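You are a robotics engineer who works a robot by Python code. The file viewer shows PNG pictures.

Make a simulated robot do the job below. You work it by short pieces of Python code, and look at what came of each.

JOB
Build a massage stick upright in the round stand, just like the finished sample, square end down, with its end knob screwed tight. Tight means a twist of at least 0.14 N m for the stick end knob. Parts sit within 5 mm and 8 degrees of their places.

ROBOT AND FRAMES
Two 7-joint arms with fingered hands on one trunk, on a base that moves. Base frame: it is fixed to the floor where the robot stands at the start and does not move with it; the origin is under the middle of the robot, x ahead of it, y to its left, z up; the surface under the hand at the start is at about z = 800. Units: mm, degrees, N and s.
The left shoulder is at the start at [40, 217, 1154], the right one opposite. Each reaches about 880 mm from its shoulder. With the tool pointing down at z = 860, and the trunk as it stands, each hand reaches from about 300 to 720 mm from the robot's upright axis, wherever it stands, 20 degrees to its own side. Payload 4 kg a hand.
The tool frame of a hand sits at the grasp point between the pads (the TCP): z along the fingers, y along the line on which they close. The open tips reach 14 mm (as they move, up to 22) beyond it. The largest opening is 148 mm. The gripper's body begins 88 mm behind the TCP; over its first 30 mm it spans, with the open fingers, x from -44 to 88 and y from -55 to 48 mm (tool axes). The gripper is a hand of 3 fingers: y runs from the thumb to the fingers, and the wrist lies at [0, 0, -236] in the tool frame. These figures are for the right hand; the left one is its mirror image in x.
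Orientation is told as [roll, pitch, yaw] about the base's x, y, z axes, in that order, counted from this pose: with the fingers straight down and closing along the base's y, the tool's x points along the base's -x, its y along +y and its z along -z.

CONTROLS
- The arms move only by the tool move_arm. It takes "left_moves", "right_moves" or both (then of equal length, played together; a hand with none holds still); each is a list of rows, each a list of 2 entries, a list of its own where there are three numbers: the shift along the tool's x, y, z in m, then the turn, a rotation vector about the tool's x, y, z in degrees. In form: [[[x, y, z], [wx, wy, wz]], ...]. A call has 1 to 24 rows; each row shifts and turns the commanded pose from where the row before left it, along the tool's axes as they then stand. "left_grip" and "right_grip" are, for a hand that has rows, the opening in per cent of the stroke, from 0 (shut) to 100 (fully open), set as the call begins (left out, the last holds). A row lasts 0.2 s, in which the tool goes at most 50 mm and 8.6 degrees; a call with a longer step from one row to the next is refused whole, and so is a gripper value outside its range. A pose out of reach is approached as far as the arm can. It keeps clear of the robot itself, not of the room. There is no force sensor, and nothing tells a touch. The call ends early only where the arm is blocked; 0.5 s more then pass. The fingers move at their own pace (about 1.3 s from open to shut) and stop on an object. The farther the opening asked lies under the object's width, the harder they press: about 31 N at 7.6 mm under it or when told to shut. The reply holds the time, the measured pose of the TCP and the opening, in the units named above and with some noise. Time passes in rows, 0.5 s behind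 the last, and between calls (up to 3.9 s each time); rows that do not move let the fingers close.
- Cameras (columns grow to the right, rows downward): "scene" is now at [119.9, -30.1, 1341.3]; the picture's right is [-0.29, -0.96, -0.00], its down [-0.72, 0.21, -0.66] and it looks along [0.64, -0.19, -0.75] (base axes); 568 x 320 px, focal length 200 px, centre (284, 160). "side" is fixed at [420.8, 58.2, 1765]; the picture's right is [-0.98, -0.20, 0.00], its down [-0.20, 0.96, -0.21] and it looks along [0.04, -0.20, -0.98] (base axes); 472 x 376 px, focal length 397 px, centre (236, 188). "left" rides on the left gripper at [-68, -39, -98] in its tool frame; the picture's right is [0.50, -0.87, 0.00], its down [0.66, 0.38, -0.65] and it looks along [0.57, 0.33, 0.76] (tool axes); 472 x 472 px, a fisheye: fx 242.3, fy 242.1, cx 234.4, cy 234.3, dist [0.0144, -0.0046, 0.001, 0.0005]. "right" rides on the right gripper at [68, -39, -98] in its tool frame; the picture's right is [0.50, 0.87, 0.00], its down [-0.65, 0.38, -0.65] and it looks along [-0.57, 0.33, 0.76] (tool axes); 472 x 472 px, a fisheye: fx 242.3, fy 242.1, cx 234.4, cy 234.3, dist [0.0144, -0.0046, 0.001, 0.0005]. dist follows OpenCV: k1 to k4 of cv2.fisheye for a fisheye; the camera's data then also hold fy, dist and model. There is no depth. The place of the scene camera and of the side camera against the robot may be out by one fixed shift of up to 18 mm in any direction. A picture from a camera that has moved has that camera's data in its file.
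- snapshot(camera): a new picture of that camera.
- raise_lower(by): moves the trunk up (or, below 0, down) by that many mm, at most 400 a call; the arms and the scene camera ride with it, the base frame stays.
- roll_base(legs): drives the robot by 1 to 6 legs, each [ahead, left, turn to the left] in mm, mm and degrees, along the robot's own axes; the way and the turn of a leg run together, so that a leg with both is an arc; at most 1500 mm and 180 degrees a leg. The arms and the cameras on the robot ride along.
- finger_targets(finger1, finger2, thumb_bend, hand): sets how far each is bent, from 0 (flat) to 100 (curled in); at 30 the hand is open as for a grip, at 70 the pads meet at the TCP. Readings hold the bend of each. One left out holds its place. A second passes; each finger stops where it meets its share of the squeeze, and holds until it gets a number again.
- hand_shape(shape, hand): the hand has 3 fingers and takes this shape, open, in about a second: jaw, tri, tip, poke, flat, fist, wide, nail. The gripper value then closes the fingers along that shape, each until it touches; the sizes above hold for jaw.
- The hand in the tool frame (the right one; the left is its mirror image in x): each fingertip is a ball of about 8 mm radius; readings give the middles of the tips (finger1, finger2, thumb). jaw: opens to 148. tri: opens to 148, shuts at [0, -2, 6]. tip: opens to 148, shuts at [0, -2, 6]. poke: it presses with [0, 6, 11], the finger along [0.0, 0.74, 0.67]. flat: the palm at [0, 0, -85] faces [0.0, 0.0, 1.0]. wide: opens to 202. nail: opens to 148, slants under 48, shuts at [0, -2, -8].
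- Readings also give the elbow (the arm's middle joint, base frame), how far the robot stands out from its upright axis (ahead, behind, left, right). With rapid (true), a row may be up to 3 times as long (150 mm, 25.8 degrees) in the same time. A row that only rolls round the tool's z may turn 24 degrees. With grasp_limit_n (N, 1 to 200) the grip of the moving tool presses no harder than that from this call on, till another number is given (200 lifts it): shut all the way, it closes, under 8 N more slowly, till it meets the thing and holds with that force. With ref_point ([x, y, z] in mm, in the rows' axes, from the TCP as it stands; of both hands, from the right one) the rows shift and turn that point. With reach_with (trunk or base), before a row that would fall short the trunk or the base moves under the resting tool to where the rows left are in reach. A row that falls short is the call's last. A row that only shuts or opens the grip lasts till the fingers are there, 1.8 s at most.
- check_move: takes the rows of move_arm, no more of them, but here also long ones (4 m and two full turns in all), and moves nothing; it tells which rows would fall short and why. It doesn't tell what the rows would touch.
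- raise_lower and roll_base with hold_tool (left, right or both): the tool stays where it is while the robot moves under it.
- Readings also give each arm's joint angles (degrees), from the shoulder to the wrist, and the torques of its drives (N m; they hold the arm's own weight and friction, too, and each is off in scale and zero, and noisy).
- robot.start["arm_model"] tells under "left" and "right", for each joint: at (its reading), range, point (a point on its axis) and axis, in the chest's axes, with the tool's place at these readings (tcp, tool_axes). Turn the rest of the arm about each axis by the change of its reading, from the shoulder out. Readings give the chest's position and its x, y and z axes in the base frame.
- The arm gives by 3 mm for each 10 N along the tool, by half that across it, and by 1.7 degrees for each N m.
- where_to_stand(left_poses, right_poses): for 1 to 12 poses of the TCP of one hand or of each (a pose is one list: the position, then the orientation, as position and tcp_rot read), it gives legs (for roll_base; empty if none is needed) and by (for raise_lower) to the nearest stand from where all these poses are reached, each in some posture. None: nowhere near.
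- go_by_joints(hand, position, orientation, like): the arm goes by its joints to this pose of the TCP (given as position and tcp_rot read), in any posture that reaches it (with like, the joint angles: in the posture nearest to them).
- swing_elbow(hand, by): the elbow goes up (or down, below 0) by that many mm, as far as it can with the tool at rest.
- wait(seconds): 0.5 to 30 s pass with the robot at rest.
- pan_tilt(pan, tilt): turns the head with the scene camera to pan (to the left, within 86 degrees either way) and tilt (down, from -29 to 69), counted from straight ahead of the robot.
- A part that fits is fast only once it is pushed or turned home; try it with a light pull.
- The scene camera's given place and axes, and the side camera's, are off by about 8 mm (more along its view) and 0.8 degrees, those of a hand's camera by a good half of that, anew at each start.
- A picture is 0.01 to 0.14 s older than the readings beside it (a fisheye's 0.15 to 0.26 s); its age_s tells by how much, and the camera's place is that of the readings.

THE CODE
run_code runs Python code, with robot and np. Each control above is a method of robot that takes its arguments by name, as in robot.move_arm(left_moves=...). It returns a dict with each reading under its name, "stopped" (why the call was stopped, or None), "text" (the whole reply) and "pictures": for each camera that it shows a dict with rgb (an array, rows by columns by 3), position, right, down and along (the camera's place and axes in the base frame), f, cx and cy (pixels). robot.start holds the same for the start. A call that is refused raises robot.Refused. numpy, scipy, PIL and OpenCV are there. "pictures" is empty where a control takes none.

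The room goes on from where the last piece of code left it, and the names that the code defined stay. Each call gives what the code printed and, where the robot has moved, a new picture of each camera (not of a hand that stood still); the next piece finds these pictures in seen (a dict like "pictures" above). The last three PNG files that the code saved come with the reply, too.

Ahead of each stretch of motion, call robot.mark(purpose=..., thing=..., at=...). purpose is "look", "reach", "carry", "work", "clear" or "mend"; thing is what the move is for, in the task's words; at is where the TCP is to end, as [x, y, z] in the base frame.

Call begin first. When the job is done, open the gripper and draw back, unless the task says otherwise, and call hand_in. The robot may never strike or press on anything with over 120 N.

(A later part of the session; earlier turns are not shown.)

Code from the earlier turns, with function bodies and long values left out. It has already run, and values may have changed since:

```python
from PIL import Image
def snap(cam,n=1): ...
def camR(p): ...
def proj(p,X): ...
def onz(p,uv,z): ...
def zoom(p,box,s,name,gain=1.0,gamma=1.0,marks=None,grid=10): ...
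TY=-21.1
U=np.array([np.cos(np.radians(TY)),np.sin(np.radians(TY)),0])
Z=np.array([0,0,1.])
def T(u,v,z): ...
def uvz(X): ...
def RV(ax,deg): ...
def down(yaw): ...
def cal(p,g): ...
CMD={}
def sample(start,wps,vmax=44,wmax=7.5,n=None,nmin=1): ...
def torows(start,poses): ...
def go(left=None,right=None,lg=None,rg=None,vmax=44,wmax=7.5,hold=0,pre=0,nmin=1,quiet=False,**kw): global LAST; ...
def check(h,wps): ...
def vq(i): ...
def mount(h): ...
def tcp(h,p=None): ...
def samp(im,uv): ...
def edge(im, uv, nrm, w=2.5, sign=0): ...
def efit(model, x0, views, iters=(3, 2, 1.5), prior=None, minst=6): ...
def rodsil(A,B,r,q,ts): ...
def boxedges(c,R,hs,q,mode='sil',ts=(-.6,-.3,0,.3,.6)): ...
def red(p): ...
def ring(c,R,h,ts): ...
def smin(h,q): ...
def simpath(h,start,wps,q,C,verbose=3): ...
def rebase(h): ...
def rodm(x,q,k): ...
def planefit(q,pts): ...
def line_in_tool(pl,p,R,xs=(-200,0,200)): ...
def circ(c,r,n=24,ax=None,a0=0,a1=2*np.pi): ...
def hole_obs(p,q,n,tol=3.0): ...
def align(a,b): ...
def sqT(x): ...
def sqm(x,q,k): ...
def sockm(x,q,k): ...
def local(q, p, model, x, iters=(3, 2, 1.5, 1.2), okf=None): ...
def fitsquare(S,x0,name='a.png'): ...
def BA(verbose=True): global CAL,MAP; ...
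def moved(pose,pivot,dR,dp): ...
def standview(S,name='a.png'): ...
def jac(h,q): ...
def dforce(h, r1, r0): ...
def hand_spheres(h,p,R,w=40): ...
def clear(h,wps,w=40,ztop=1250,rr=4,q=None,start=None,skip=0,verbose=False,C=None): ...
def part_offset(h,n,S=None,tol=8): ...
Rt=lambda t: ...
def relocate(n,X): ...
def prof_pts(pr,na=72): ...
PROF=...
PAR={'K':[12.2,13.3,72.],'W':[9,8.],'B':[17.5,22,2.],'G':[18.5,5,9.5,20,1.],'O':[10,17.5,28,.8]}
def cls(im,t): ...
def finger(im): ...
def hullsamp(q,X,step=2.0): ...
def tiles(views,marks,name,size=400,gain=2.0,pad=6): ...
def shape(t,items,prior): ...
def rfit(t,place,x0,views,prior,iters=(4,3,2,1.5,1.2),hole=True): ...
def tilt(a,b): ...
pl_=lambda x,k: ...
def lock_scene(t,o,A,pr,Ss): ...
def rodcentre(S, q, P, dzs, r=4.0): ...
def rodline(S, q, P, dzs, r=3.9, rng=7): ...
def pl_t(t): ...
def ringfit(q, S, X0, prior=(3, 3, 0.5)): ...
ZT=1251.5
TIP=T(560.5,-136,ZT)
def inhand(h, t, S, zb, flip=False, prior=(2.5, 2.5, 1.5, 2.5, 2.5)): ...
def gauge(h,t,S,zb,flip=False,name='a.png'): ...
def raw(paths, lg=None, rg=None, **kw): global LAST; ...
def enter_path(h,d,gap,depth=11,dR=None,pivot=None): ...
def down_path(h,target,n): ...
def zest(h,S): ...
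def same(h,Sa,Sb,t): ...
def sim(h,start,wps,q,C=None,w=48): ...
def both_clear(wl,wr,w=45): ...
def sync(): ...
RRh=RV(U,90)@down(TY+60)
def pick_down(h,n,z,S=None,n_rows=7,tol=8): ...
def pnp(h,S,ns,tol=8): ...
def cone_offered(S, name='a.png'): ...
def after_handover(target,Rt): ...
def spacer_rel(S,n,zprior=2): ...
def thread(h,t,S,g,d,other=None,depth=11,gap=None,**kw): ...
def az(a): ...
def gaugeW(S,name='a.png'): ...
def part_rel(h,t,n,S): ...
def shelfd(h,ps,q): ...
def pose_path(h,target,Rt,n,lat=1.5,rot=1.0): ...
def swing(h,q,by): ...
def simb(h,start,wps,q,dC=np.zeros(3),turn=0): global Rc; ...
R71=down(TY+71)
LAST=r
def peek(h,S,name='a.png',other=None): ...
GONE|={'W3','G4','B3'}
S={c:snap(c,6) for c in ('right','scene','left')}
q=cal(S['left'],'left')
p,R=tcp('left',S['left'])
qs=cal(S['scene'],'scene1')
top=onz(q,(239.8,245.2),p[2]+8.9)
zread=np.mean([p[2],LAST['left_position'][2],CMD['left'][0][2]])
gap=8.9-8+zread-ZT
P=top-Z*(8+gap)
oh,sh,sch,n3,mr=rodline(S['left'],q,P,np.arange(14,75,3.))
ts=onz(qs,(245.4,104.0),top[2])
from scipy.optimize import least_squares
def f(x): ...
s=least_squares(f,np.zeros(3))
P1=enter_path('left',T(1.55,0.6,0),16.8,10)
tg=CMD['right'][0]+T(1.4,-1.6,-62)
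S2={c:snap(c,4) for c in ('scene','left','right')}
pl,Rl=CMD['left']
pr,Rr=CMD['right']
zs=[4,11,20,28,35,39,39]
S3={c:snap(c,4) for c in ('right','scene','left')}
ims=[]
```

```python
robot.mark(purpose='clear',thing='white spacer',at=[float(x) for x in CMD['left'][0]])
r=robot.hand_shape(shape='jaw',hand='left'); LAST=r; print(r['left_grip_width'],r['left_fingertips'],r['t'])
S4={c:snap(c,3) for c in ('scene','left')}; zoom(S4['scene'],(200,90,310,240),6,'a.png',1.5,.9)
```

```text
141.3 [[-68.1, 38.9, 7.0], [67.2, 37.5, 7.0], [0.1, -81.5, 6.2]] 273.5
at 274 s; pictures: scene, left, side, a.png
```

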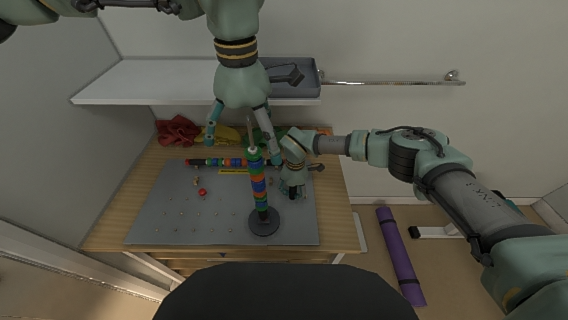

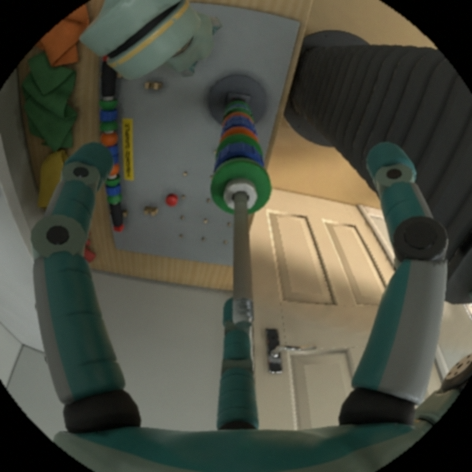

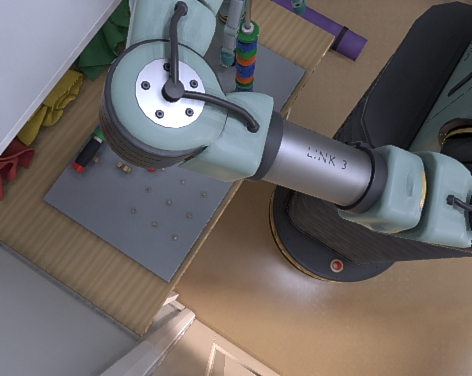

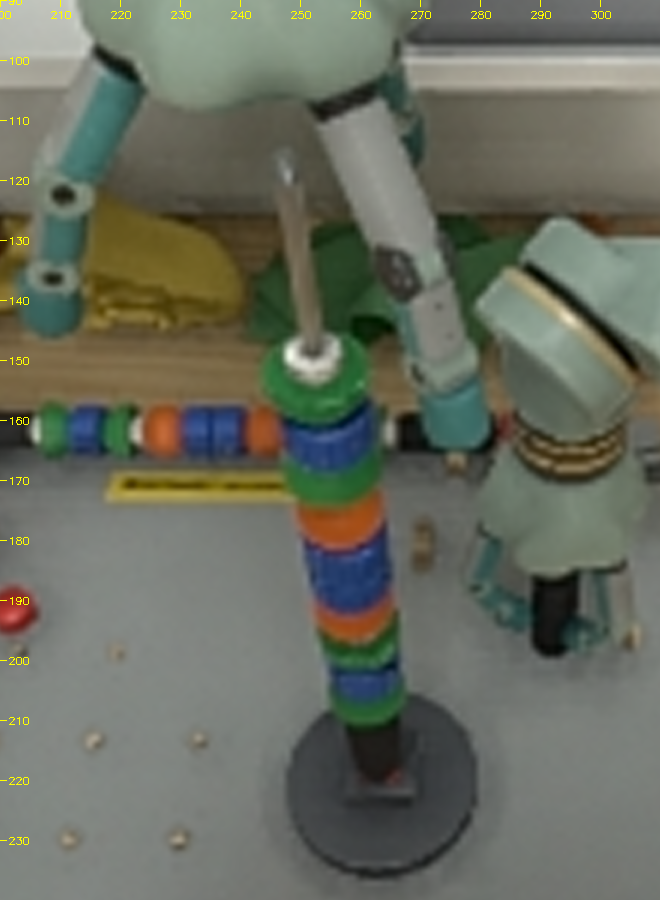

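```python
qs=cal(S4['scene'],'scene1')
for px,z in (((194.5,183.8),830),((195.5,177.5),830),((202,191.7),820),((203,198.3),817)): print(px,uvz(onz(qs,px,z)).round())
pl,Rl=CMD['left']; pr,Rr=CMD['right']; RN=down(TY-15)
wl=[(pl+az(101)*90+Z*4,Rl,25),(T(600,55,1120),down(TY-38),60),(T(664,108,900),RN,20),(T(667,111,868),RN)]
wr=[(pr+Z*75,Rr,20),(T(640,-265,1170),R71,60),(T(600,-225,1345),R71,40),(TIP+Z*(41+32)+T(0,1.5,0),R71)]
print(sim('left',CMD['left'],wl,np.array(LAST['left_joint angles']),w=60)); print(sim('right',CMD['right'],wr,np.array(LAST['right_joint angles']))); clear('right',wr,26); clear('left',wl,60)
n=max(sample(CMD['left'],wl,42),sample(CMD['right'],wr,42)); a=sample(CMD['left'],wl,42,n=n); b=sample(CMD['right'],wr,42,n=n); m=[]
for k,((p,R),(p2,R2)) in enumerate(zip(a,b)):
    X,r=hand_spheres('left',p,R,max(55,141-22*k)); X2,r2=hand_spheres('right',p2,R2,26); m.append(round((np.linalg.norm(X[:,None]-X2[None],axis=2)-r[:,None]-r2[None]).min()))
print(m); print([uvz(x[0]).round() for x in b])
```

```text
(194.5, 183.8) [697. 145. 830.]
(195.5, 177.5) [727. 151. 830.]
(202, 191.7) [668. 110. 820.]
(203, 198.3) [641. 100. 817.]
(array([  77.77,   42.45, -107.91,   76.46, -113.94,   73.77,  -89.28]), {'err': 0.02, 'smin': 0.29, 'lim': 29.35, 'ev': 266.27, 'handle': 298.98, 'rod': 15.39, 'chest': 367.11}, array([ 451.,  232., 1233.]))
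(array([ 122.79,   -0.03,  -89.16,   74.97, -100.41,  122.2 ,   54.57]), {'err': 0.01, 'smin': 0.3, 'lim': 22.97, 'ev': -395.25, 'handle': 906.72, 'rod': 60.66, 'chest': 419.3}, array([ 478., -395., 1503.]))
right {'rod': 59, 'shelf': 70, 'wall': 522, 'handle': 843} ik err 0.0 q end [ 123.   -0.  -89.   75. -100.  122.   55.]
left {'rod': 17, 'shelf': 61, 'wall': 127, 'handle': 235} ik err 0.0 q end [  78.   42. -108.   76. -114.   74.  -89.]
[61, 75, 97, 84, 91, 124, 145, 160, 178, 208, 216, 241, 262, 264, 262, 261]
[array([ 657., -235.,  873.]), array([ 657., -235.,  914.]), array([ 655., -239.,  954.]), array([ 652., -244.,  994.]), array([ 649., -248., 1034.]), array([ 647., -253., 1074.]), array([ 644., -258., 1114.]), array([ 640., -260., 1155.]), array([ 634., -258., 1195.]), array([ 625., -250., 1233.]), array([ 617., -242., 1272.]), array([ 608., -233., 1310.]), array([ 594., -209., 1337.]), array([ 577., -173., 1333.]), array([ 566., -147., 1327.]), array([ 560., -134., 1324.])]
at 274 s; pictures: none, as the robot has not moved
```

```python
RN=down(TY-20); wl[2]=(wl[2][0],RN,20); wl[3]=(wl[3][0],RN)
first=[(pr+Z*z,Rr) for z in (6,17,35,62)]
wr2=[(T(648,-250,1100),R71,60),(T(612,-240,1345),R71,45),(TIP+Z*(41+32)+T(0,1.5,0),R71)]
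n2=sample(first[-1],wr2,43); Pr=first+sample(first[-1],wr2,43,n=n2); n=len(Pr); Pl=sample(CMD['left'],wl,42,n=n); print(n)
clear('right',wr2,26,start=first[-1])
robot.mark(purpose='carry',thing='black grip',at=[float(x) for x in wr2[-1][0]])
raw({'left':Pl+[Pl[-1]]*3,'right':Pr},lg=31)
S={c:snap(c,5) for c in ('right','scene','left')}; GONE.add('K1')
x,pr_,mk=inhand('right','K',S['right'],39.5)
a=zoom(S['right'],(190,130,290,290),5,None,2,.8,marks=mk); b=zoom(S['scene'],(222,55,272,135),10,None,1.6,.9,grid=5); c=zoom(S['left'],(190,130,290,290),5,None,1.6,.9)
Image.fromarray(np.hstack([a[:799],b[:799],c[:799]])).save('a.png')
```

```text
18
right {'rod': 59, 'shelf': 71, 'wall': 522, 'handle': 867} ik err 0.0 q end [ 123.   -0.  -89.   75. -100.  122.   55.]
left at [668.08 111.7  865.5 ] err [ 1.08  0.7  -2.5 ] w 46.6 q [  79.   43. -109.   78. -114.   73.  -93.] elbow [ 446.  234. 1237.] t 278.7
right at [ 562.77 -138.71 1325.7 ] err [ 2.27 -4.21  1.2 ] w 25.9 q [ 123.    1.  -88.   76. -102.  124.   54.] elbow [ 477. -404. 1502.] t 278.7
part [ 563.59 -138.65 1286.66    0.55    0.24] res 0.26 in tool [-0.81 -0.07 39.27]
at 279 s; pictures: scene, right, left, side, a.png
```

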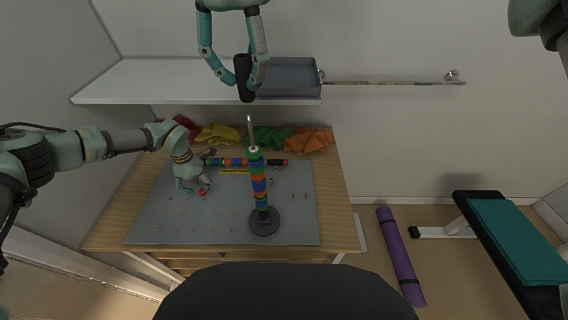

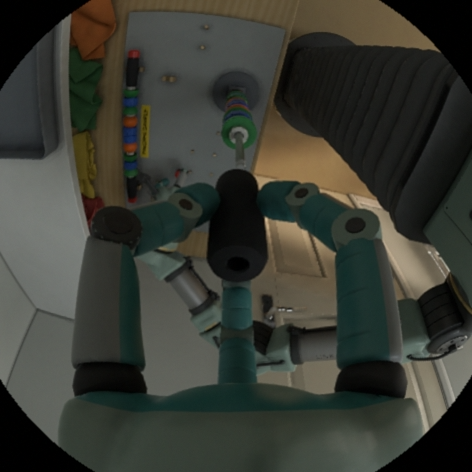

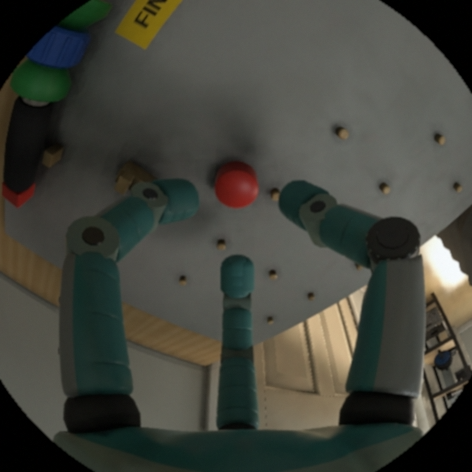

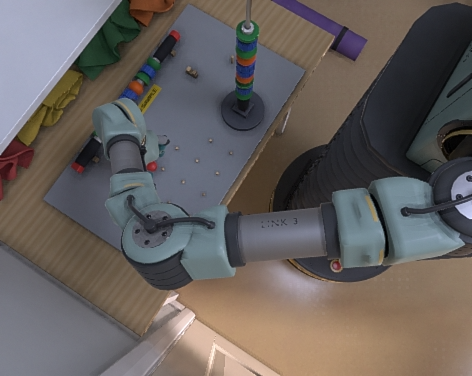

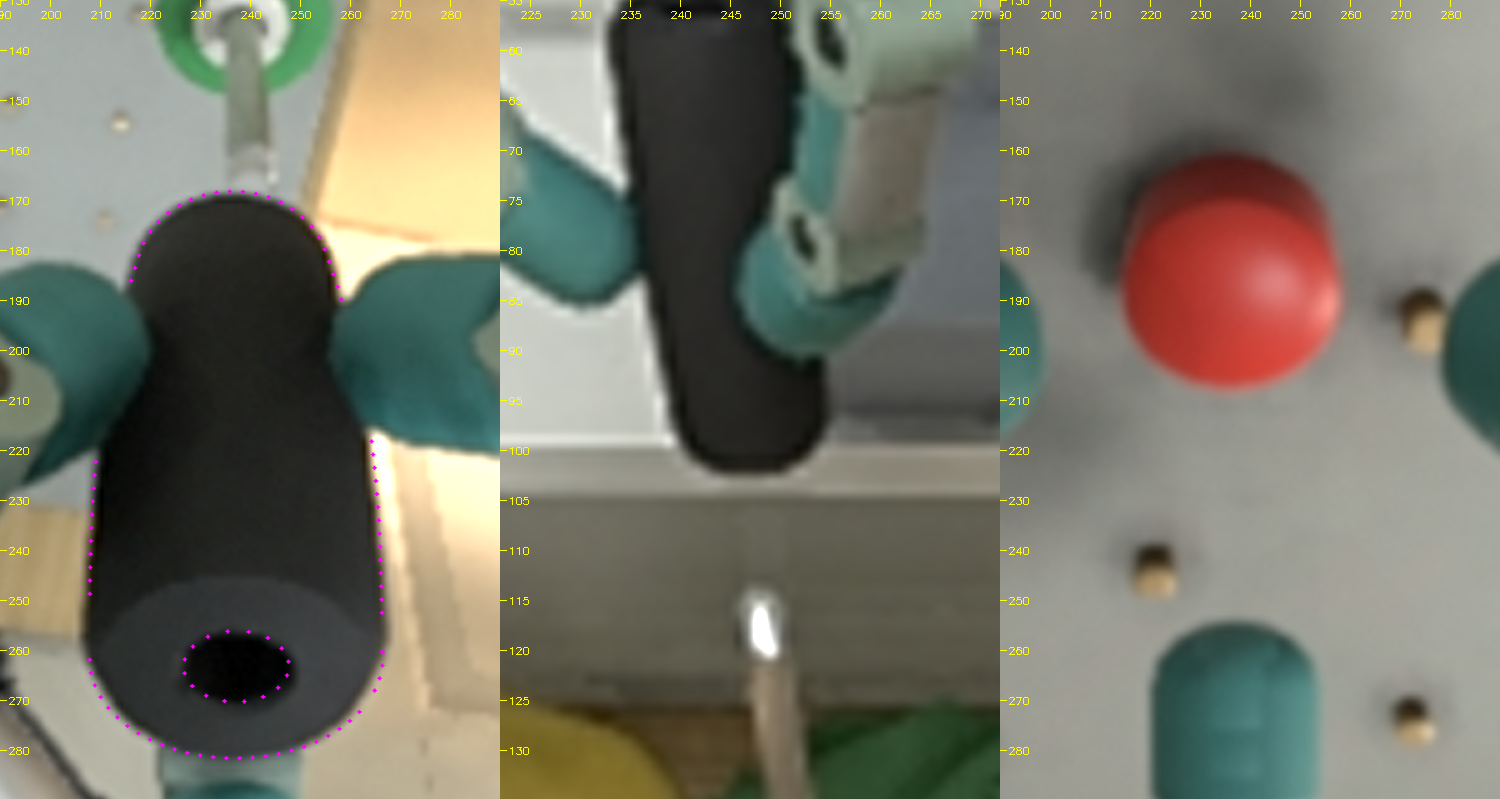

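```python
def gaugeK(S,zb=39.5,name='a.png'):
    h='right'; q=cal(S[h],h); p,R=tcp(h,S[h]); q0=cal(S['scene'],'scene1'); Rq=camR(q0); prf=PROF['K'](PAR['K'])
    zread=np.mean([p[2],LAST[h+'_position'][2],CMD[h][0][2]])
    x1,_,_=inhand(h,'K',S[h],zb); qs,ms=lock_scene('K',T(*x1[:3]),tilt(x1[3],x1[4]),prf,S['scene']); sh=Rq.T@(q0['position']-qs['position'])
    pl_=lambda x,k:(T(*x[:3])+(k==1)*(Rq[:,0]*x[5]+Rq[:,1]*x[6]),tilt(x[3],x[4]),prf)
    x,e,mk=rfit('K',pl_,np.r_[x1,sh[:2]],[(q,S[h]),(q0,S['scene'])],[2.5,2.5,1.5,2.5,2.5,4,4],iters=(2,2,1.5,1.2)); print('joint',x,e,rfit.sd)
    qs=dict(q0); qs['position']=q0['position']-Rq[:,0]*x[5]-Rq[:,1]*x[6]
    o=T(*x[:3]); gap=o[2]-p[2]+zread-ZT; P=o-Z*gap
    oh,sh_,sch,n3,mr=rodline(S[h],q,P,np.arange(16,76,2.)); os_,ss,scs,n3s,mrs=rodline(S['scene'],qs,P,np.arange(14,76,2.))
    d=np.r_[np.linalg.solve(np.array([n3[:2],n3s[:2]]),[oh,os_]),0]
    print('gap',round(gap,1),'hand',round(oh,2),round(sh_,3),round(sch,2),uvz(n3),'scene',round(os_,2),round(ss,3),round(scs,2),uvz(n3s),'=> move',uvz(d))
    c=proj(q,P)[0]; c2=proj(qs,P)[0]
    a=zoom(S[h],(c[0]-30,c[1]-35,c[0]+30,c[1]+43),10,None,1.8,.8,marks=np.r_[mk[0],mr,proj(q,circ(P+d,2.9,12)[0])])
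    e=zoom(S['scene'],(c2[0]-22,c2[1]-66,c2[0]+18,c2[1]+32),8,None,1.7,.9,marks=np.r_[mk[1],mrs,proj(qs,circ(P+d,2.9,8)[0])],grid=5)
    f=zoom(S['scene'],(c2[0]-14,c2[1]-26,c2[0]+14,c2[1]+13),20,None,1.7,.9,marks=np.r_[mk[1],mrs,proj(qs,circ(P+d,2.9,8)[0])],grid=5)
    Image.fromarray(np.hstack([a[:778],e[:778],f[:778]])).save(name); return dict(o=o,d=d,gap=gap,x=x)
g=gaugeK(S)
```

```text
part [ 563.59 -138.65 1286.66    0.55    0.24] res 0.26 in tool [-0.81 -0.07 39.27]
scene shift [-1.22  1.53] 0.18504472916427567
joint [ 563.61 -138.67 1286.79    0.67    0.26   -1.28    1.66] 0.2613415513268596 [0.18 0.19 0.28 0.25 0.19 0.29 0.41]
gap 34.7 hand 2.9 -0.001 0.49 [-0.98 -0.22  0.  ] scene 3.0 0.003 0.68 [-0.21  0.98  0.  ] => move [-3.48  2.32  0.  ]
at 279 s; pictures: a.png
```

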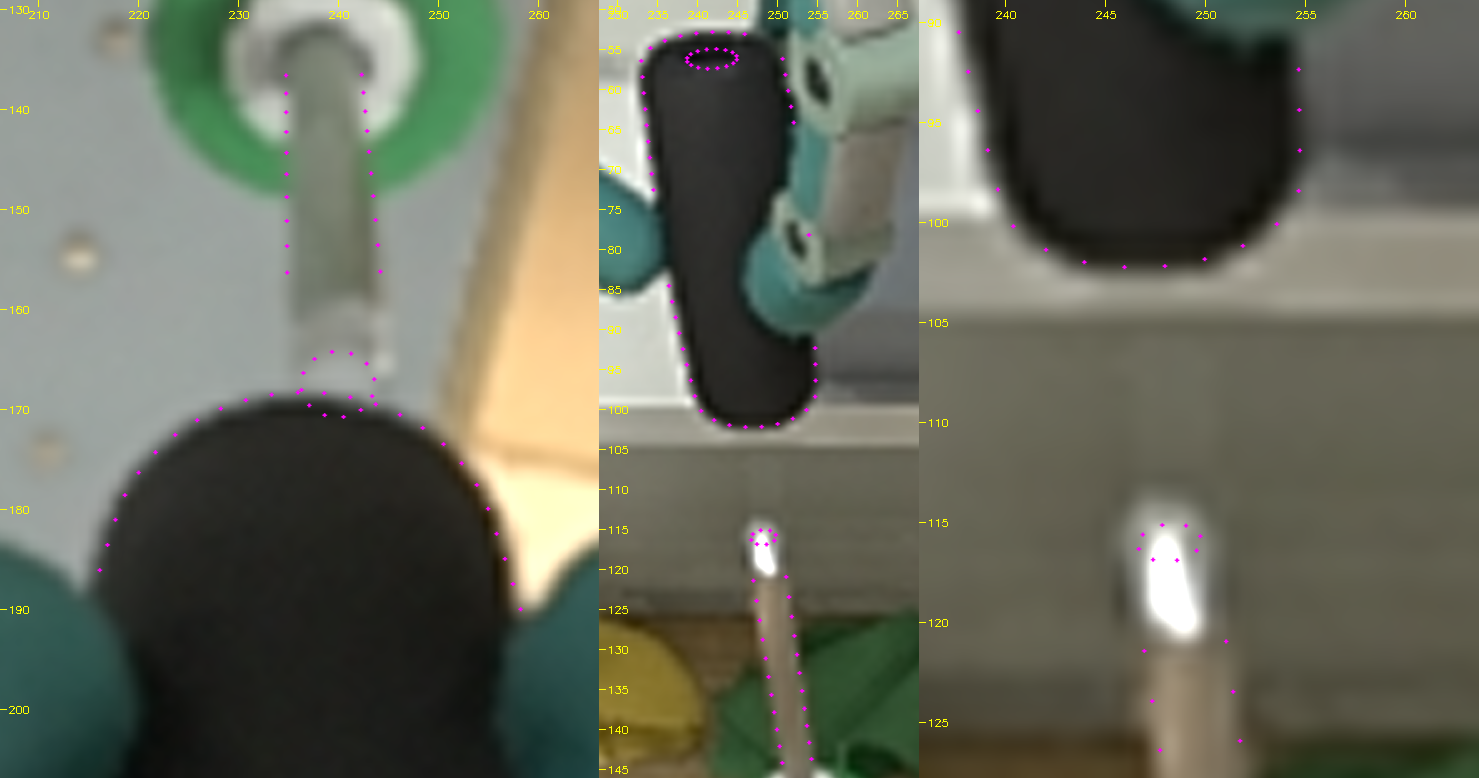

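```python
def knob_prof(r,h1,h2): return [(r,0),(r,h1)]+[(r*f,h1+h2*(1-f*f)) for f in (.85,.65,.4,.05)]
q=cal(S['left'],'left'); p,R=tcp('left',S['left']); im=S['left']['rgbf']
zm=p[2]-(865.5-809.0)   # mat, by the TCP readings at which the nails stood on it
x=np.array([667.5,111,13.,14.])
for w in (5,3,2,1.5,1.2):
    def mod(x):
        a,ta=circ(T(x[0],x[1],zm),x[2],48); b,tb=circ(T(x[0],x[1],zm+x[3]),x[2],48); return a,ta,b,tb
    a,ta,b,tb=mod(x); dc=q['position']-a.mean(0); dc[2]=0; dc/=np.linalg.norm(dc); fr=((a-a.mean(0))@dc)/x[2]>.35
    def nn(X,Tn):
        uv=proj(q,X); t=proj(q,X+.05*Tn)-uv; t/=np.linalg.norm(t,axis=1)[:,None]; n=np.c_[-t[:,1],t[:,0]]; n*=np.sign(((uv-uv.mean(0))*n).sum(1))[:,None]; return uv,n
    ua,na=nn(a,ta); ub,nb=nn(b,tb); red=im[...,0]-im[...,1]
    ea,sa=edge(red/(im[...,0]+im[...,1]+10)*200,ua,na,w,-1); eb,sb=edge(red,ub,nb,w,-1)
    s=least_squares(lambda y:np.r_[((proj(q,mod(y)[0])-ea)*na).sum(1)*fr*(sa>2),((proj(q,mod(y)[2])-eb)*nb).sum(1)*(sb>2)],x,loss='cauchy',f_scale=.5); x=s.x
print(x,zm,np.median(np.abs(s.fun[s.fun!=0])),x[:2]-uvz(p)[:2]); KN=x
a,ta,b,tb=mod(x); i1=zoom(S['left'],(200,150,275,220),9,None,1.4,.9,marks=np.r_[proj(q,a[fr]),proj(q,b)])
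q3=cal(S3['right'],'right'); cc=proj(q3,T(x[0],x[1],820))[0]
i2=zoom(S3['right'],(cc[0]-14,cc[1]-14,cc[0]+14,cc[1]+14),22.5,None,1.7,.9,grid=5,marks=np.r_[proj(q3,a[::2]),proj(q3,b[::2]),proj(q3,np.array([T(x[0],x[1],zm+x[3]+k) for k in (2,4,6)]))])
i3=zoom(S['left'],(0,160,60,230),9,None,1.6,.9)
Image.fromarray(np.hstack([i1[:629],i2[:629],i3[:629]])).save('a.png')
```

```text
[668.55 111.01  13.96  14.  ] 807.9052140422824 0.15719856657514697 [1.01 0.51]
at 279 s; pictures: a.png
```

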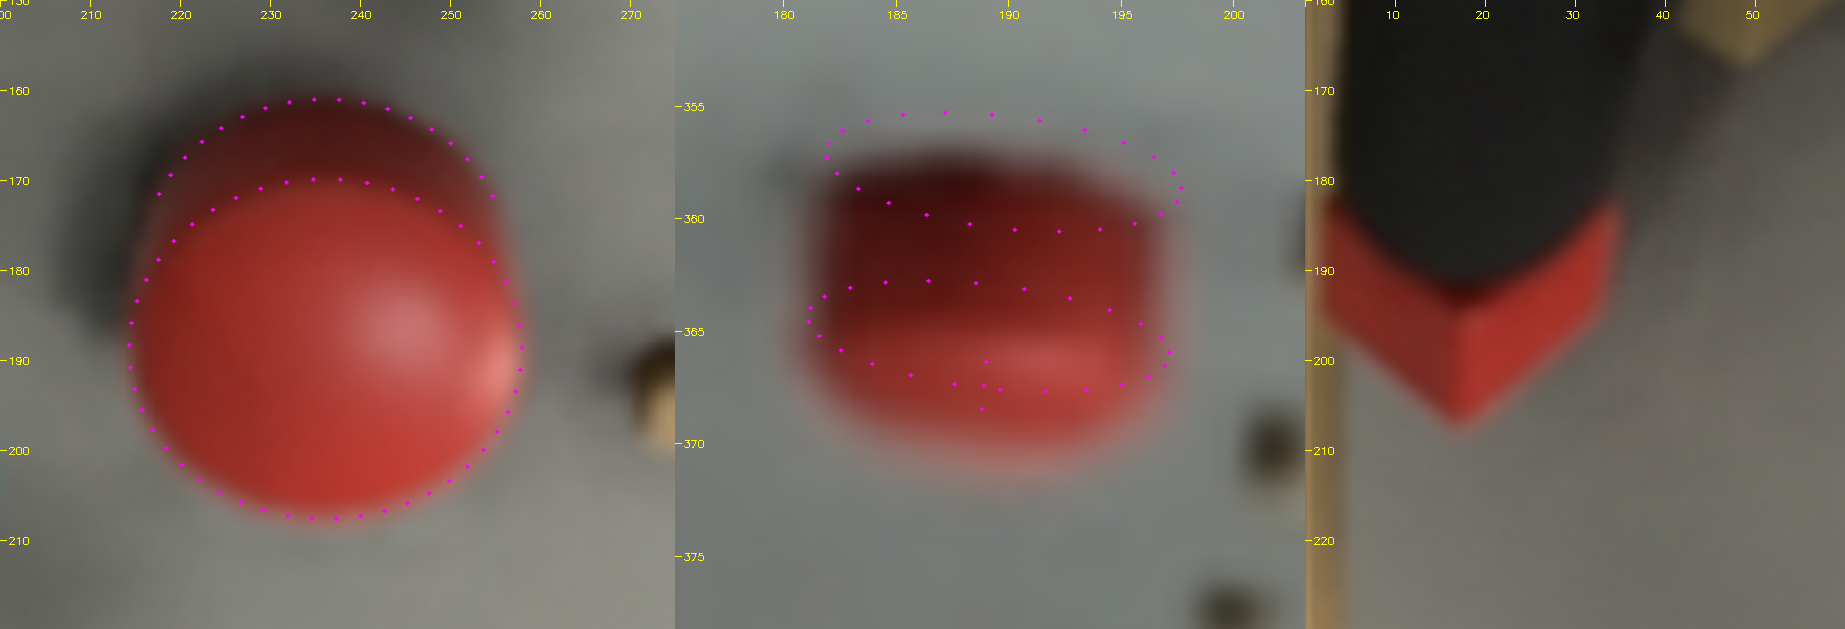

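```python
tg=CMD['left'][0]+T(1.6,-0.3,-41)
S2,sh=thread('right','K',S,g,T(-3.45,2.3,0),other=('left',tg),gap=33.5,depth=13)
x,_,_=inhand('right','K',S2['right'],39.3)
def knobfit(S,x0,fixr=True,h='left'):
    # x: u,v,z of the middle of the knob's lower face, tilts; from the bottom edge and the rim of the dome
    q=cal(S,h); im=S['rgbf']; x=np.array(x0,float); r0,h1=KR,KH
    def mod(x):
        A=tilt(x[3],x[4]); o=T(*x[:3]); a,ta=circ(o,r0,72,A); b,tb=circ(o+A[:,2]*h1,r0,72,A); return a,ta,b,tb
    def nn(X,Tn):
        uv=proj(q,X); t=proj(q,X+.05*Tn)-uv; t/=np.linalg.norm(t,axis=1)[:,None]; n=np.c_[-t[:,1],t[:,0]]; n*=np.sign(((uv-uv.mean(0))*n).sum(1))[:,None]; return uv,n
    red=im[...,0]-im[...,1]; rr=red/(im[...,0]+im[...,1]+10)*200
    for w in (5,3,2,1.5,1.2):
        a,ta,b,tb=mod(x); dc=q['position']-a.mean(0); dc[2]=0; dc/=np.linalg.norm(dc); cf=((a-a.mean(0))@dc)/r0
        ua,na=nn(a,ta); ub,nb=nn(b,tb); ea,sa=edge(rr,ua,na,w,-1); eb,sb=edge(red,ub,nb,w,-1)
        oa=(cf>.35)&(sa>2)&~finger(samp(im,ea+2.5*na)); ob=(sb>1.5)&~finger(samp(im,eb+2.5*nb))&((cf>.5)|(np.abs(cf)<.35)|(cf<0))
        s=least_squares(lambda y:np.r_[((proj(q,mod(y)[0])-ea)*na).sum(1)*oa,((proj(q,mod(y)[2])-eb)*nb).sum(1)*ob,.4*(y-x0)/[3,3,2,2,2]],x,loss='cauchy',f_scale=.5); x=s.x
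    p,R=tcp(h,S); a,ta,b,tb=mod(x); print('knob',x,'res',np.median(np.abs(s.fun[s.fun!=0])).round(2),'in tool',R.T@(T(*x[:3])-p),'rel',x[:3]-uvz(p))
    return x,np.r_[proj(q,a[oa]),proj(q,b[ob])]
KR,KH=13.9,14.
p,R=tcp('left',S2['left']); xk,mk=knobfit(S2['left'],np.r_[uvz(p+T(-.8,1,-15.5)),0,0])
zoom(S2['left'],(180,160,300,280),7,'b.png',1.6,.9,marks=mk);
```

```text
right at [ 558.2  -133.82 1279.6 ] err [ 1.15 -1.62  1.6 ] w 25.9 q [ 118.    2.  -87.   82. -103.  119.   62.] elbow [ 492. -408. 1471.] t 281.1
left at [669.91 110.58 827.4 ] err [ 1.31 -0.12  0.4 ] w 46.6 q [  74.   40. -109.   72. -113.   69.  -94.] elbow [ 452.  222. 1213.] t 281.1
part shift in picture [-0.2 -0.4] 5149 5174
part [ 558.25 -134.06 1240.7     0.18    0.12] res 0.27 in tool [-0.73 -0.3  39.17]
knob [669.07 111.86 809.17   0.46  -0.29] res 0.13 in tool [ 2.19  1.46 16.81] rel [ -1.44   2.13 -16.82]
at 281 s; pictures: scene, right, left, side, a.png, b.png
```

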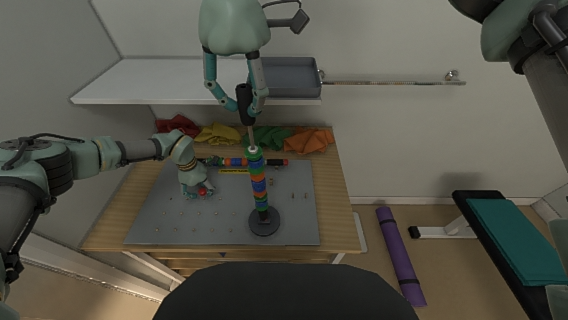

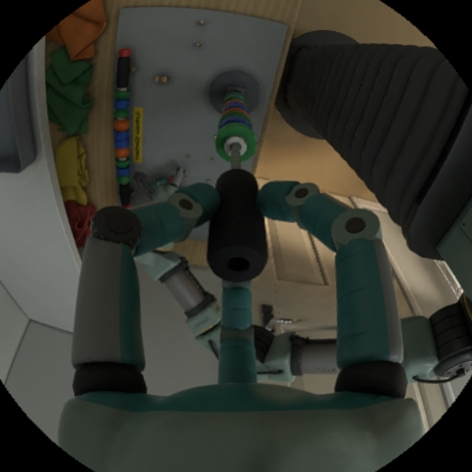

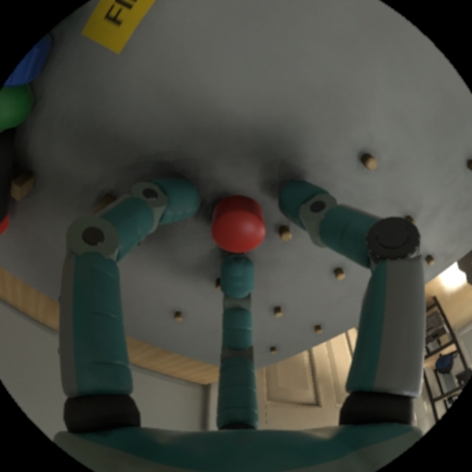

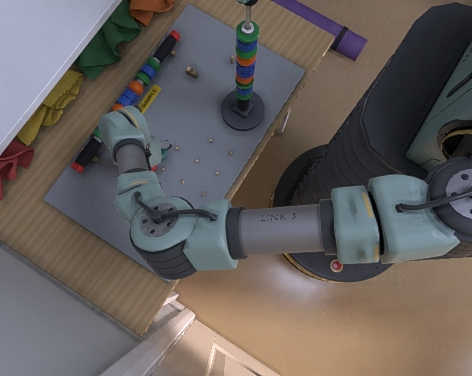

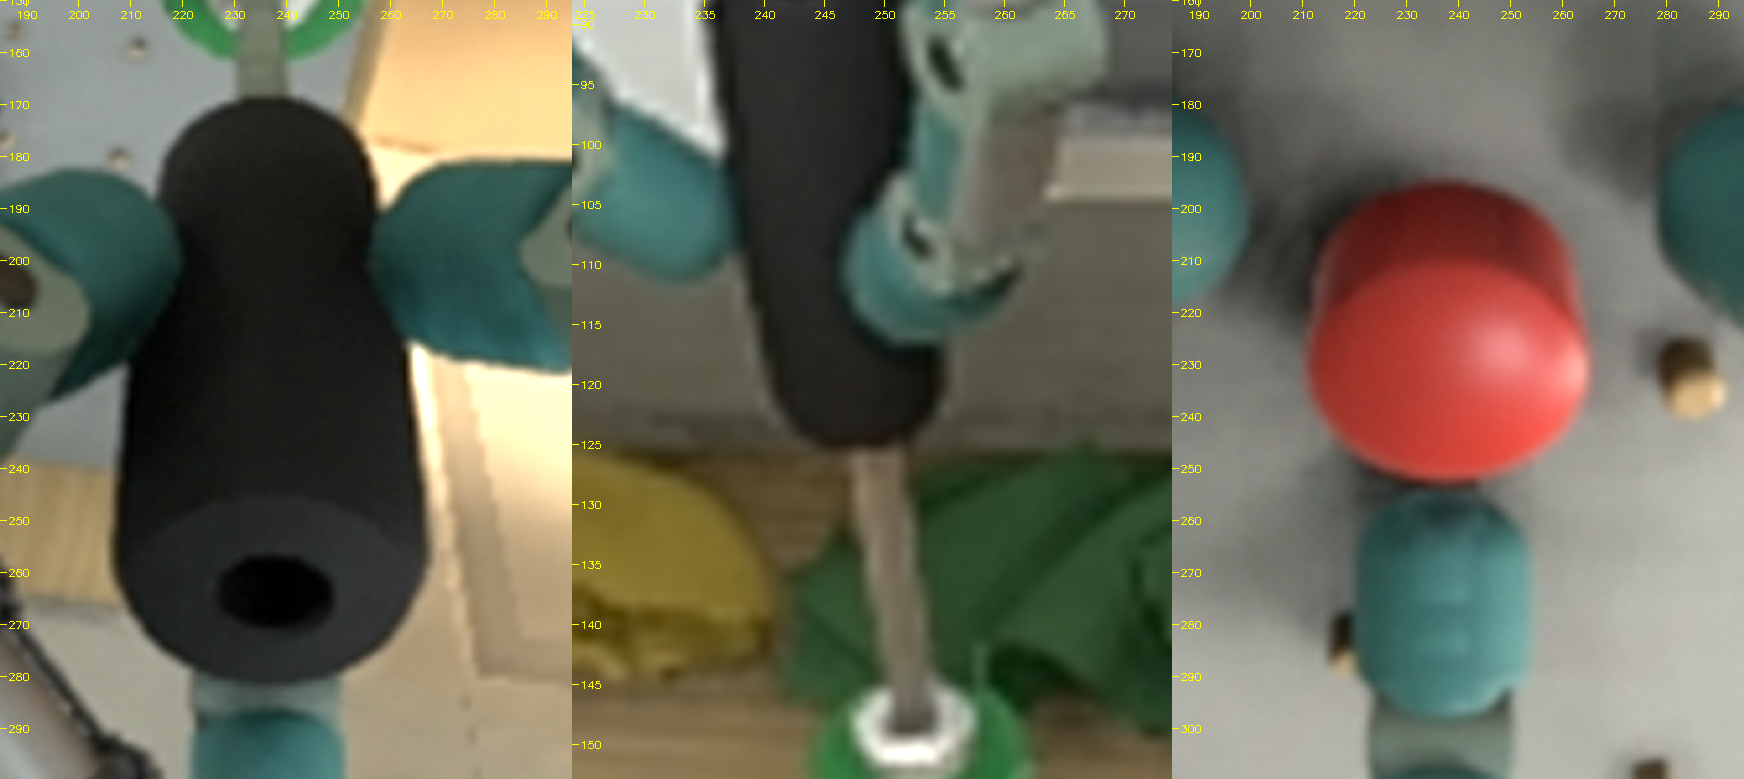

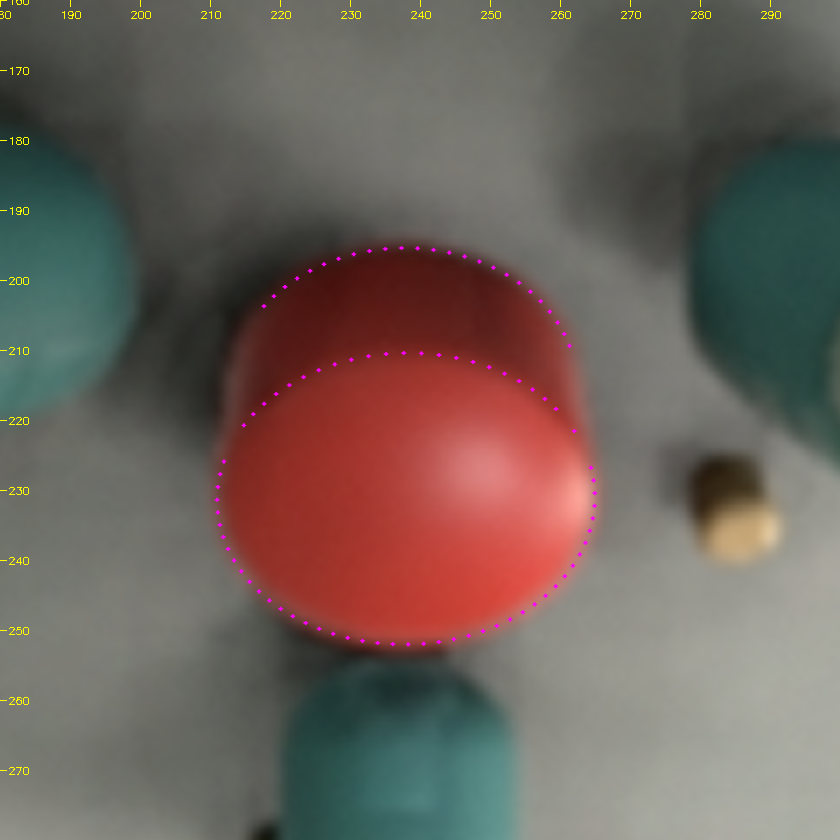

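```python
pl,Rl=CMD['left']; pr,Rr=CMD['right']
zs=[4,11,20,30,40,50,59,65,68,68]
tl=pl+T(-0.4,0.8,-2.5)
raw({'right':[(pr+U*0.3-Z*z,Rr) for z in zs],'left':[(tl,Rl)]*len(zs)},lg=0,grasp_limit_n=7)
S3={c:snap(c,4) for c in ('right','scene','left')}; peek('right',S3,other='left')
x,_,_=inhand('right','K',S3['right'],39.3)
p,R=tcp('left',S3['left']); xk,mk=knobfit(S3['left'],np.r_[uvz(p+T(-.8,1,-14.5)),0,0]); print(LAST['left_fingertips'])
```

```text
right at [ 557.41 -135.09 1211.6 ] err [ 0.06 -2.89  1.6 ] w 26.0 q [ 110.    3.  -88.   90. -107.  112.   70.] elbow [ 515. -415. 1426.] t 283.3
left at [668.61 109.22 823.3 ] err [ 0.41 -2.28 -1.2 ] w 24.1 q [  74.   40. -109.   72. -113.   68.  -94.] elbow [ 449.  220. 1212.] t 283.3
part [ 557.84 -135.07 1172.12    0.7     1.47] res 0.37 in tool [-0.38  0.18 38.74]
knob [669.57 110.06 810.31  -0.5   -2.59] res 0.11 in tool [-0.34 -0.38 12.27] rel [  0.26  -0.46 -12.27]
[[-16.1, 8.5, 5.0], [15.8, 9.2, 5.5], [0.2, -20.0, 5.9]]
at 283 s; pictures: scene, right, left, side, a.png
```

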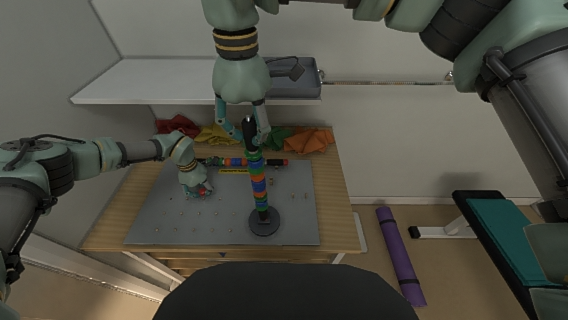

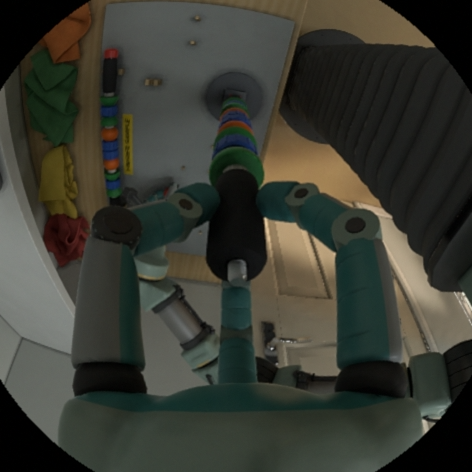

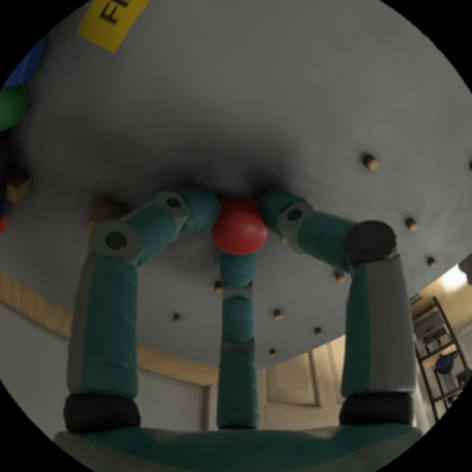

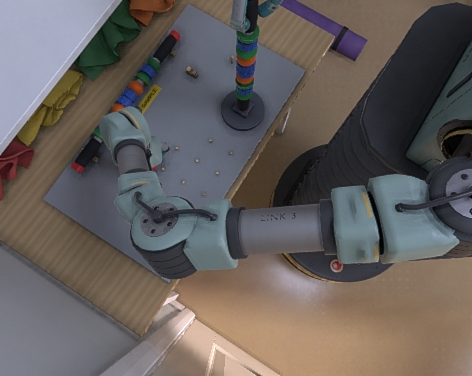

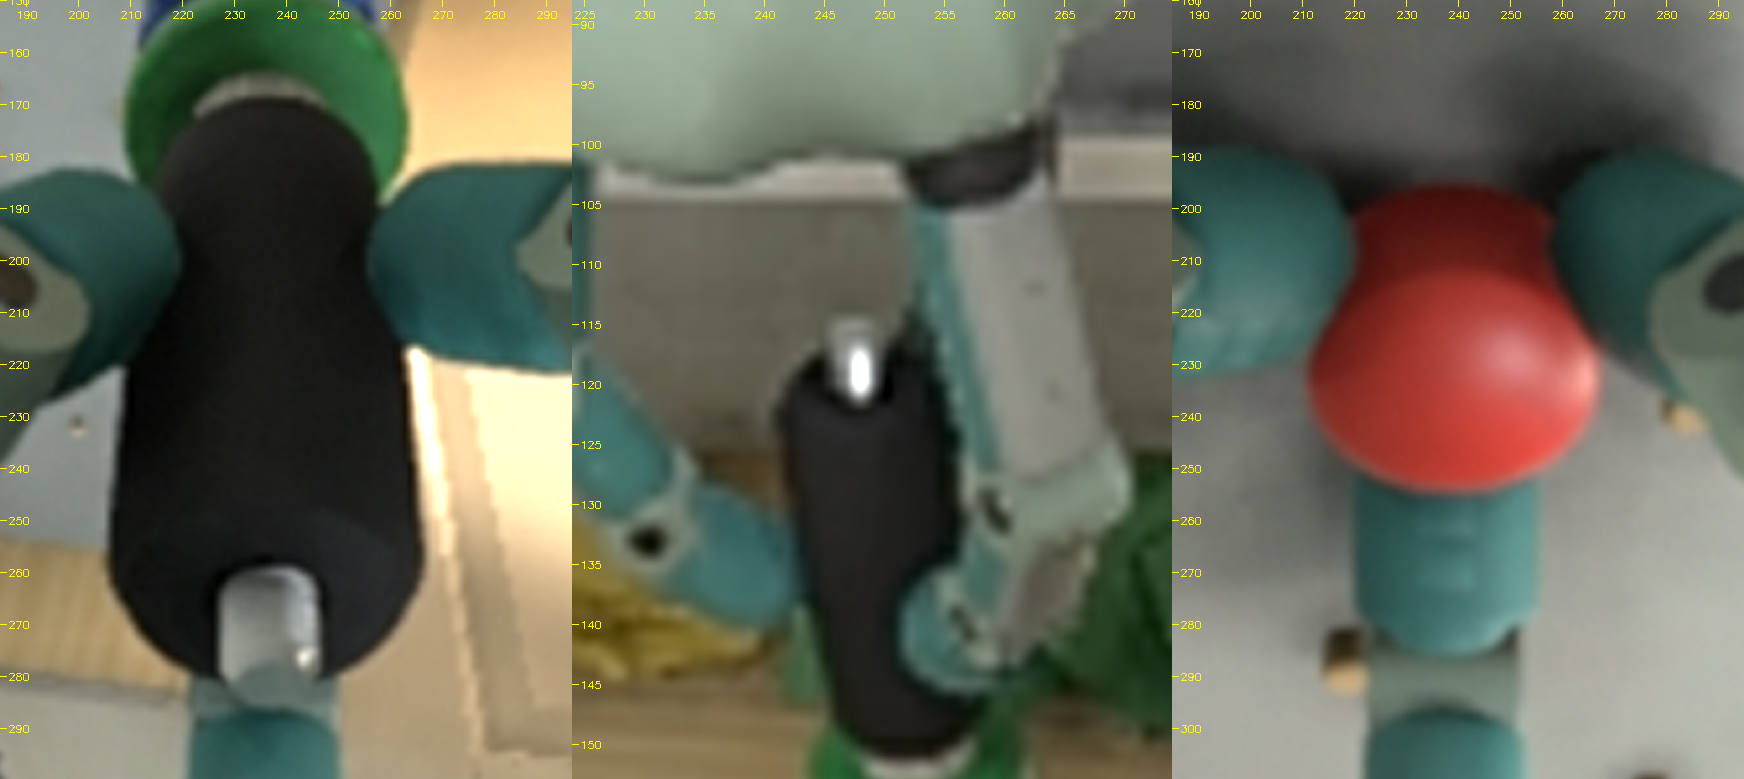

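```python
robot.mark(purpose='clear',thing='black grip',at=[float(x) for x in T(560,-255,1255)])
raw({'right':[CMD['right']]*2},rg=36)
S4={c:snap(c,5) for c in ('right','scene')}; peek('right',S4)
qr=cal(S4['right'],'right'); x,e,mk=rfit('K',pl_t('K'),np.r_[558,-135,1170,0,0],[(qr,S4['right'])],[2,2,3,.5,.5],hole=False); print(x,e,uvz(tcp('right',S4['right'])[0]))
pl,Rl=CMD['left']; pr,Rr=CMD['right']; RS=down(TY+131)
wl=[(pl+Z*40,Rl,20),(T(615,55,1080),down(TY+40),60),(T(570,-25,1305),down(TY+100),40),(TIP+Z*(13+22)+T(0,0,0),RS)]
wr=[(pr+Z*76,Rr,20),(T(558,-220,1290),RV(U,40)@down(TY+64),30),(T(560,-255,1255),RRh)]
ql,o,e=sim('left',CMD['left'],wl,np.array(LAST['left_joint angles'])); print(ql,o,e); print(sim('right',CMD['right'],wr,np.array(LAST['right_joint angles']),w=54)); clear('right',wr,54,rr=14.6); clear('left',wl,25,rr=21); both_clear(wl,wr)
st=(TIP+Z*5,RS); w3=[(TIP+Z*5,down(TY+a)) for a in (70,10,-50,-110)]
print(sim('left',st,w3,ql))
m=[]
for a in range(-120,140,10):
    X,r=hand_spheres('left',TIP+Z*2,down(TY+a),45); X2,r2=hand_spheres('right',*wr[-1],54); m.append(round((np.linalg.norm(X[:,None]-X2[None],axis=2)-r[:,None]-r2[None]).min()))
print(m)
```

```text
right at [ 557.41 -135.09 1211.8 ] err [ 0.06 -2.89  1.8 ] w 53.1 q [ 110.    3.  -88.   90. -107.  112.   70.] elbow [ 511. -414. 1428.] t 284.7
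[ 558.71 -134.95 1170.14    1.15    0.37] 0.3181534185015153 [ 558.16 -135.63 1210.98]
[ 113.25   22.32  -80.96   98.03 -113.18  130.94   73.82] {'err': 0.02, 'smin': 0.28, 'lim': 33.06, 'ev': 264.28, 'handle': 295.15, 'rod': 22.18, 'chest': 377.72} [ 489.  122. 1443.]
(array([ 43.67,  42.38, -31.77, 116.09, -70.69,  58.02,  58.52]), {'err': 0.02, 'smin': 0.32, 'lim': 25.19, 'ev': -405.99, 'handle': 930.8, 'rod': 18.38, 'chest': 327.53}, array([ 383., -657., 1118.]))
right {'rod': 9, 'shelf': 169, 'wall': 515, 'handle': 867} ik err 0.0 q end [ 44.  42. -32. 116. -71.  58.  59.]
left {'rod': 5, 'shelf': 48, 'wall': 129, 'handle': 231} ik err 0.0 q end [ 113.   22.  -81.   98. -113.  131.   74.]
hand to hand 50 rows 23
(array([ 120.63,   23.28,  -96.49,  101.49,  -97.12,  110.32, -159.01]), {'err': 0.01, 'smin': 0.39, 'lim': 12.99, 'ev': 129.29, 'handle': 515.3, 'rod': 18.5, 'chest': 415.86}, array([ 471.,  128., 1475.]))
[41, 43, 47, 53, 47, 42, 40, 42, 48, 52, 46, 42, 41, 43, 47, 53, 60, 69, 77, 68, 60, 52, 46, 42, 41, 43]
at 285 s; pictures: scene, right, side, a.png
```

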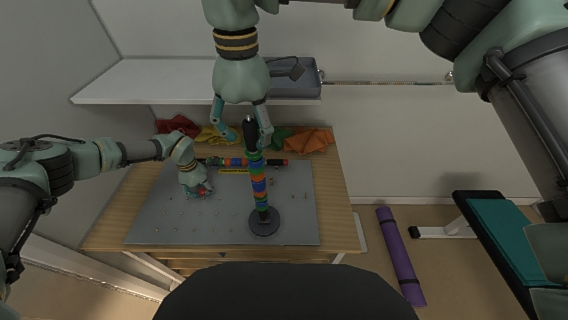

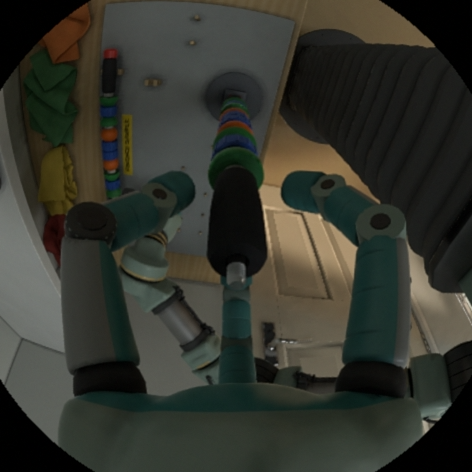

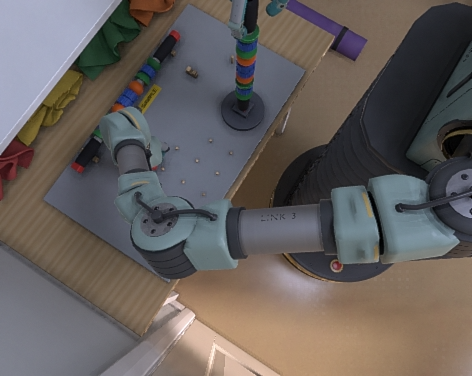

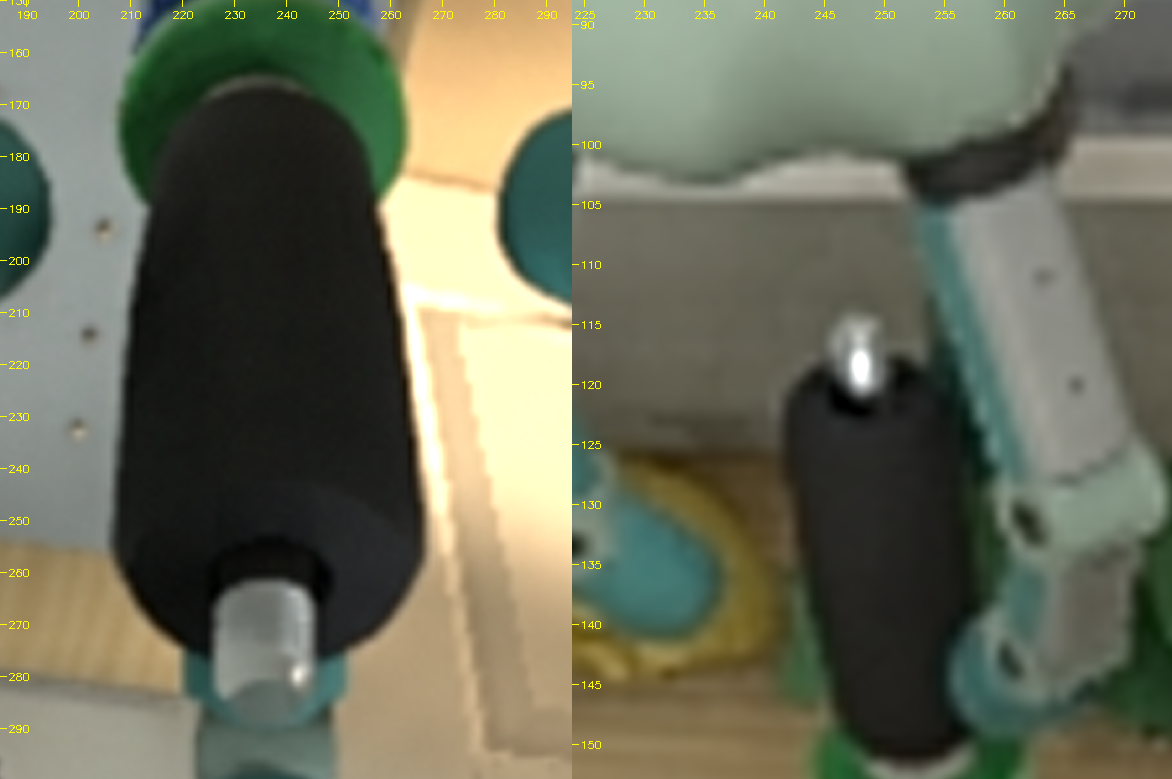

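```python
robot.mark(purpose='carry',thing='stick end knob',at=[float(x) for x in wl[-1][0]])
go(left=wl,right=wr,hold=1,wmax=8.2)
raw({'left':[CMD['left']],'right':[CMD['right']]})
S={c:snap(c,6) for c in ('right','scene','left')}
p,R=tcp('left',S['left']); xk,mk=knobfit(S['left'],np.r_[uvz(p+R@np.array([.8,0,13.5])),0,0])
cr=proj(cal(S['right'],'right'),TIP)[0]; print(cr)
a=zoom(S['left'],(190,150,290,280),6,None,1.6,.9,marks=mk); b=zoom(S['scene'],(228,90,268,142),15,None,1.6,.9,grid=5); c=zoom(S['right'],(cr[0]-25,cr[1]-20,cr[0]+25,cr[1]+45),12,None,1.8,.9,grid=5)
Image.fromarray(np.hstack([a[:779],b[:779],c[:779]])).save('a.png')
```

```text
left rows 22 at [ 559.11 -137.01 1284.5 ] err [-1.39 -1.01 -2.  ] [-0.23 -0.2  -0.3 ] w 24.0 q [ 113.   24.  -80.  100. -113.  131.   75.] elbow [ 485.  125. 1441.] chest z 1302.1 t 290.2
right rows 22 at [ 560.88 -256.59 1256.1 ] err [ 0.88 -1.59  1.1 ] [ 0.36  0.5  -0.1 ] w 53.1 q [ 43.  42. -31. 117. -72.  58.  60.] elbow [ 382. -660. 1116.] chest z 1302.1 t 290.2
left at [ 559.09 -137.23 1284.5 ] err [-1.41 -1.23 -2.  ] w 24.0 q [ 113.   24.  -80.  100. -113.  131.   75.] elbow [ 485.  125. 1441.] t 290.5
right at [ 560.76 -256.85 1256.1 ] err [ 0.76 -1.85  1.1 ] w 53.1 q [ 43.  42. -31. 117. -72.  58.  60.] elbow [ 383. -659. 1117.] t 290.5
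knob [ 561.66 -137.39 1271.26    0.82   -1.87] res 0.12 in tool [ 1.02 -0.06 13.55] rel [  0.76  -0.78 -13.54]
[237.13 138.98]
at 291 s; pictures: scene, right, left, side, a.png
```

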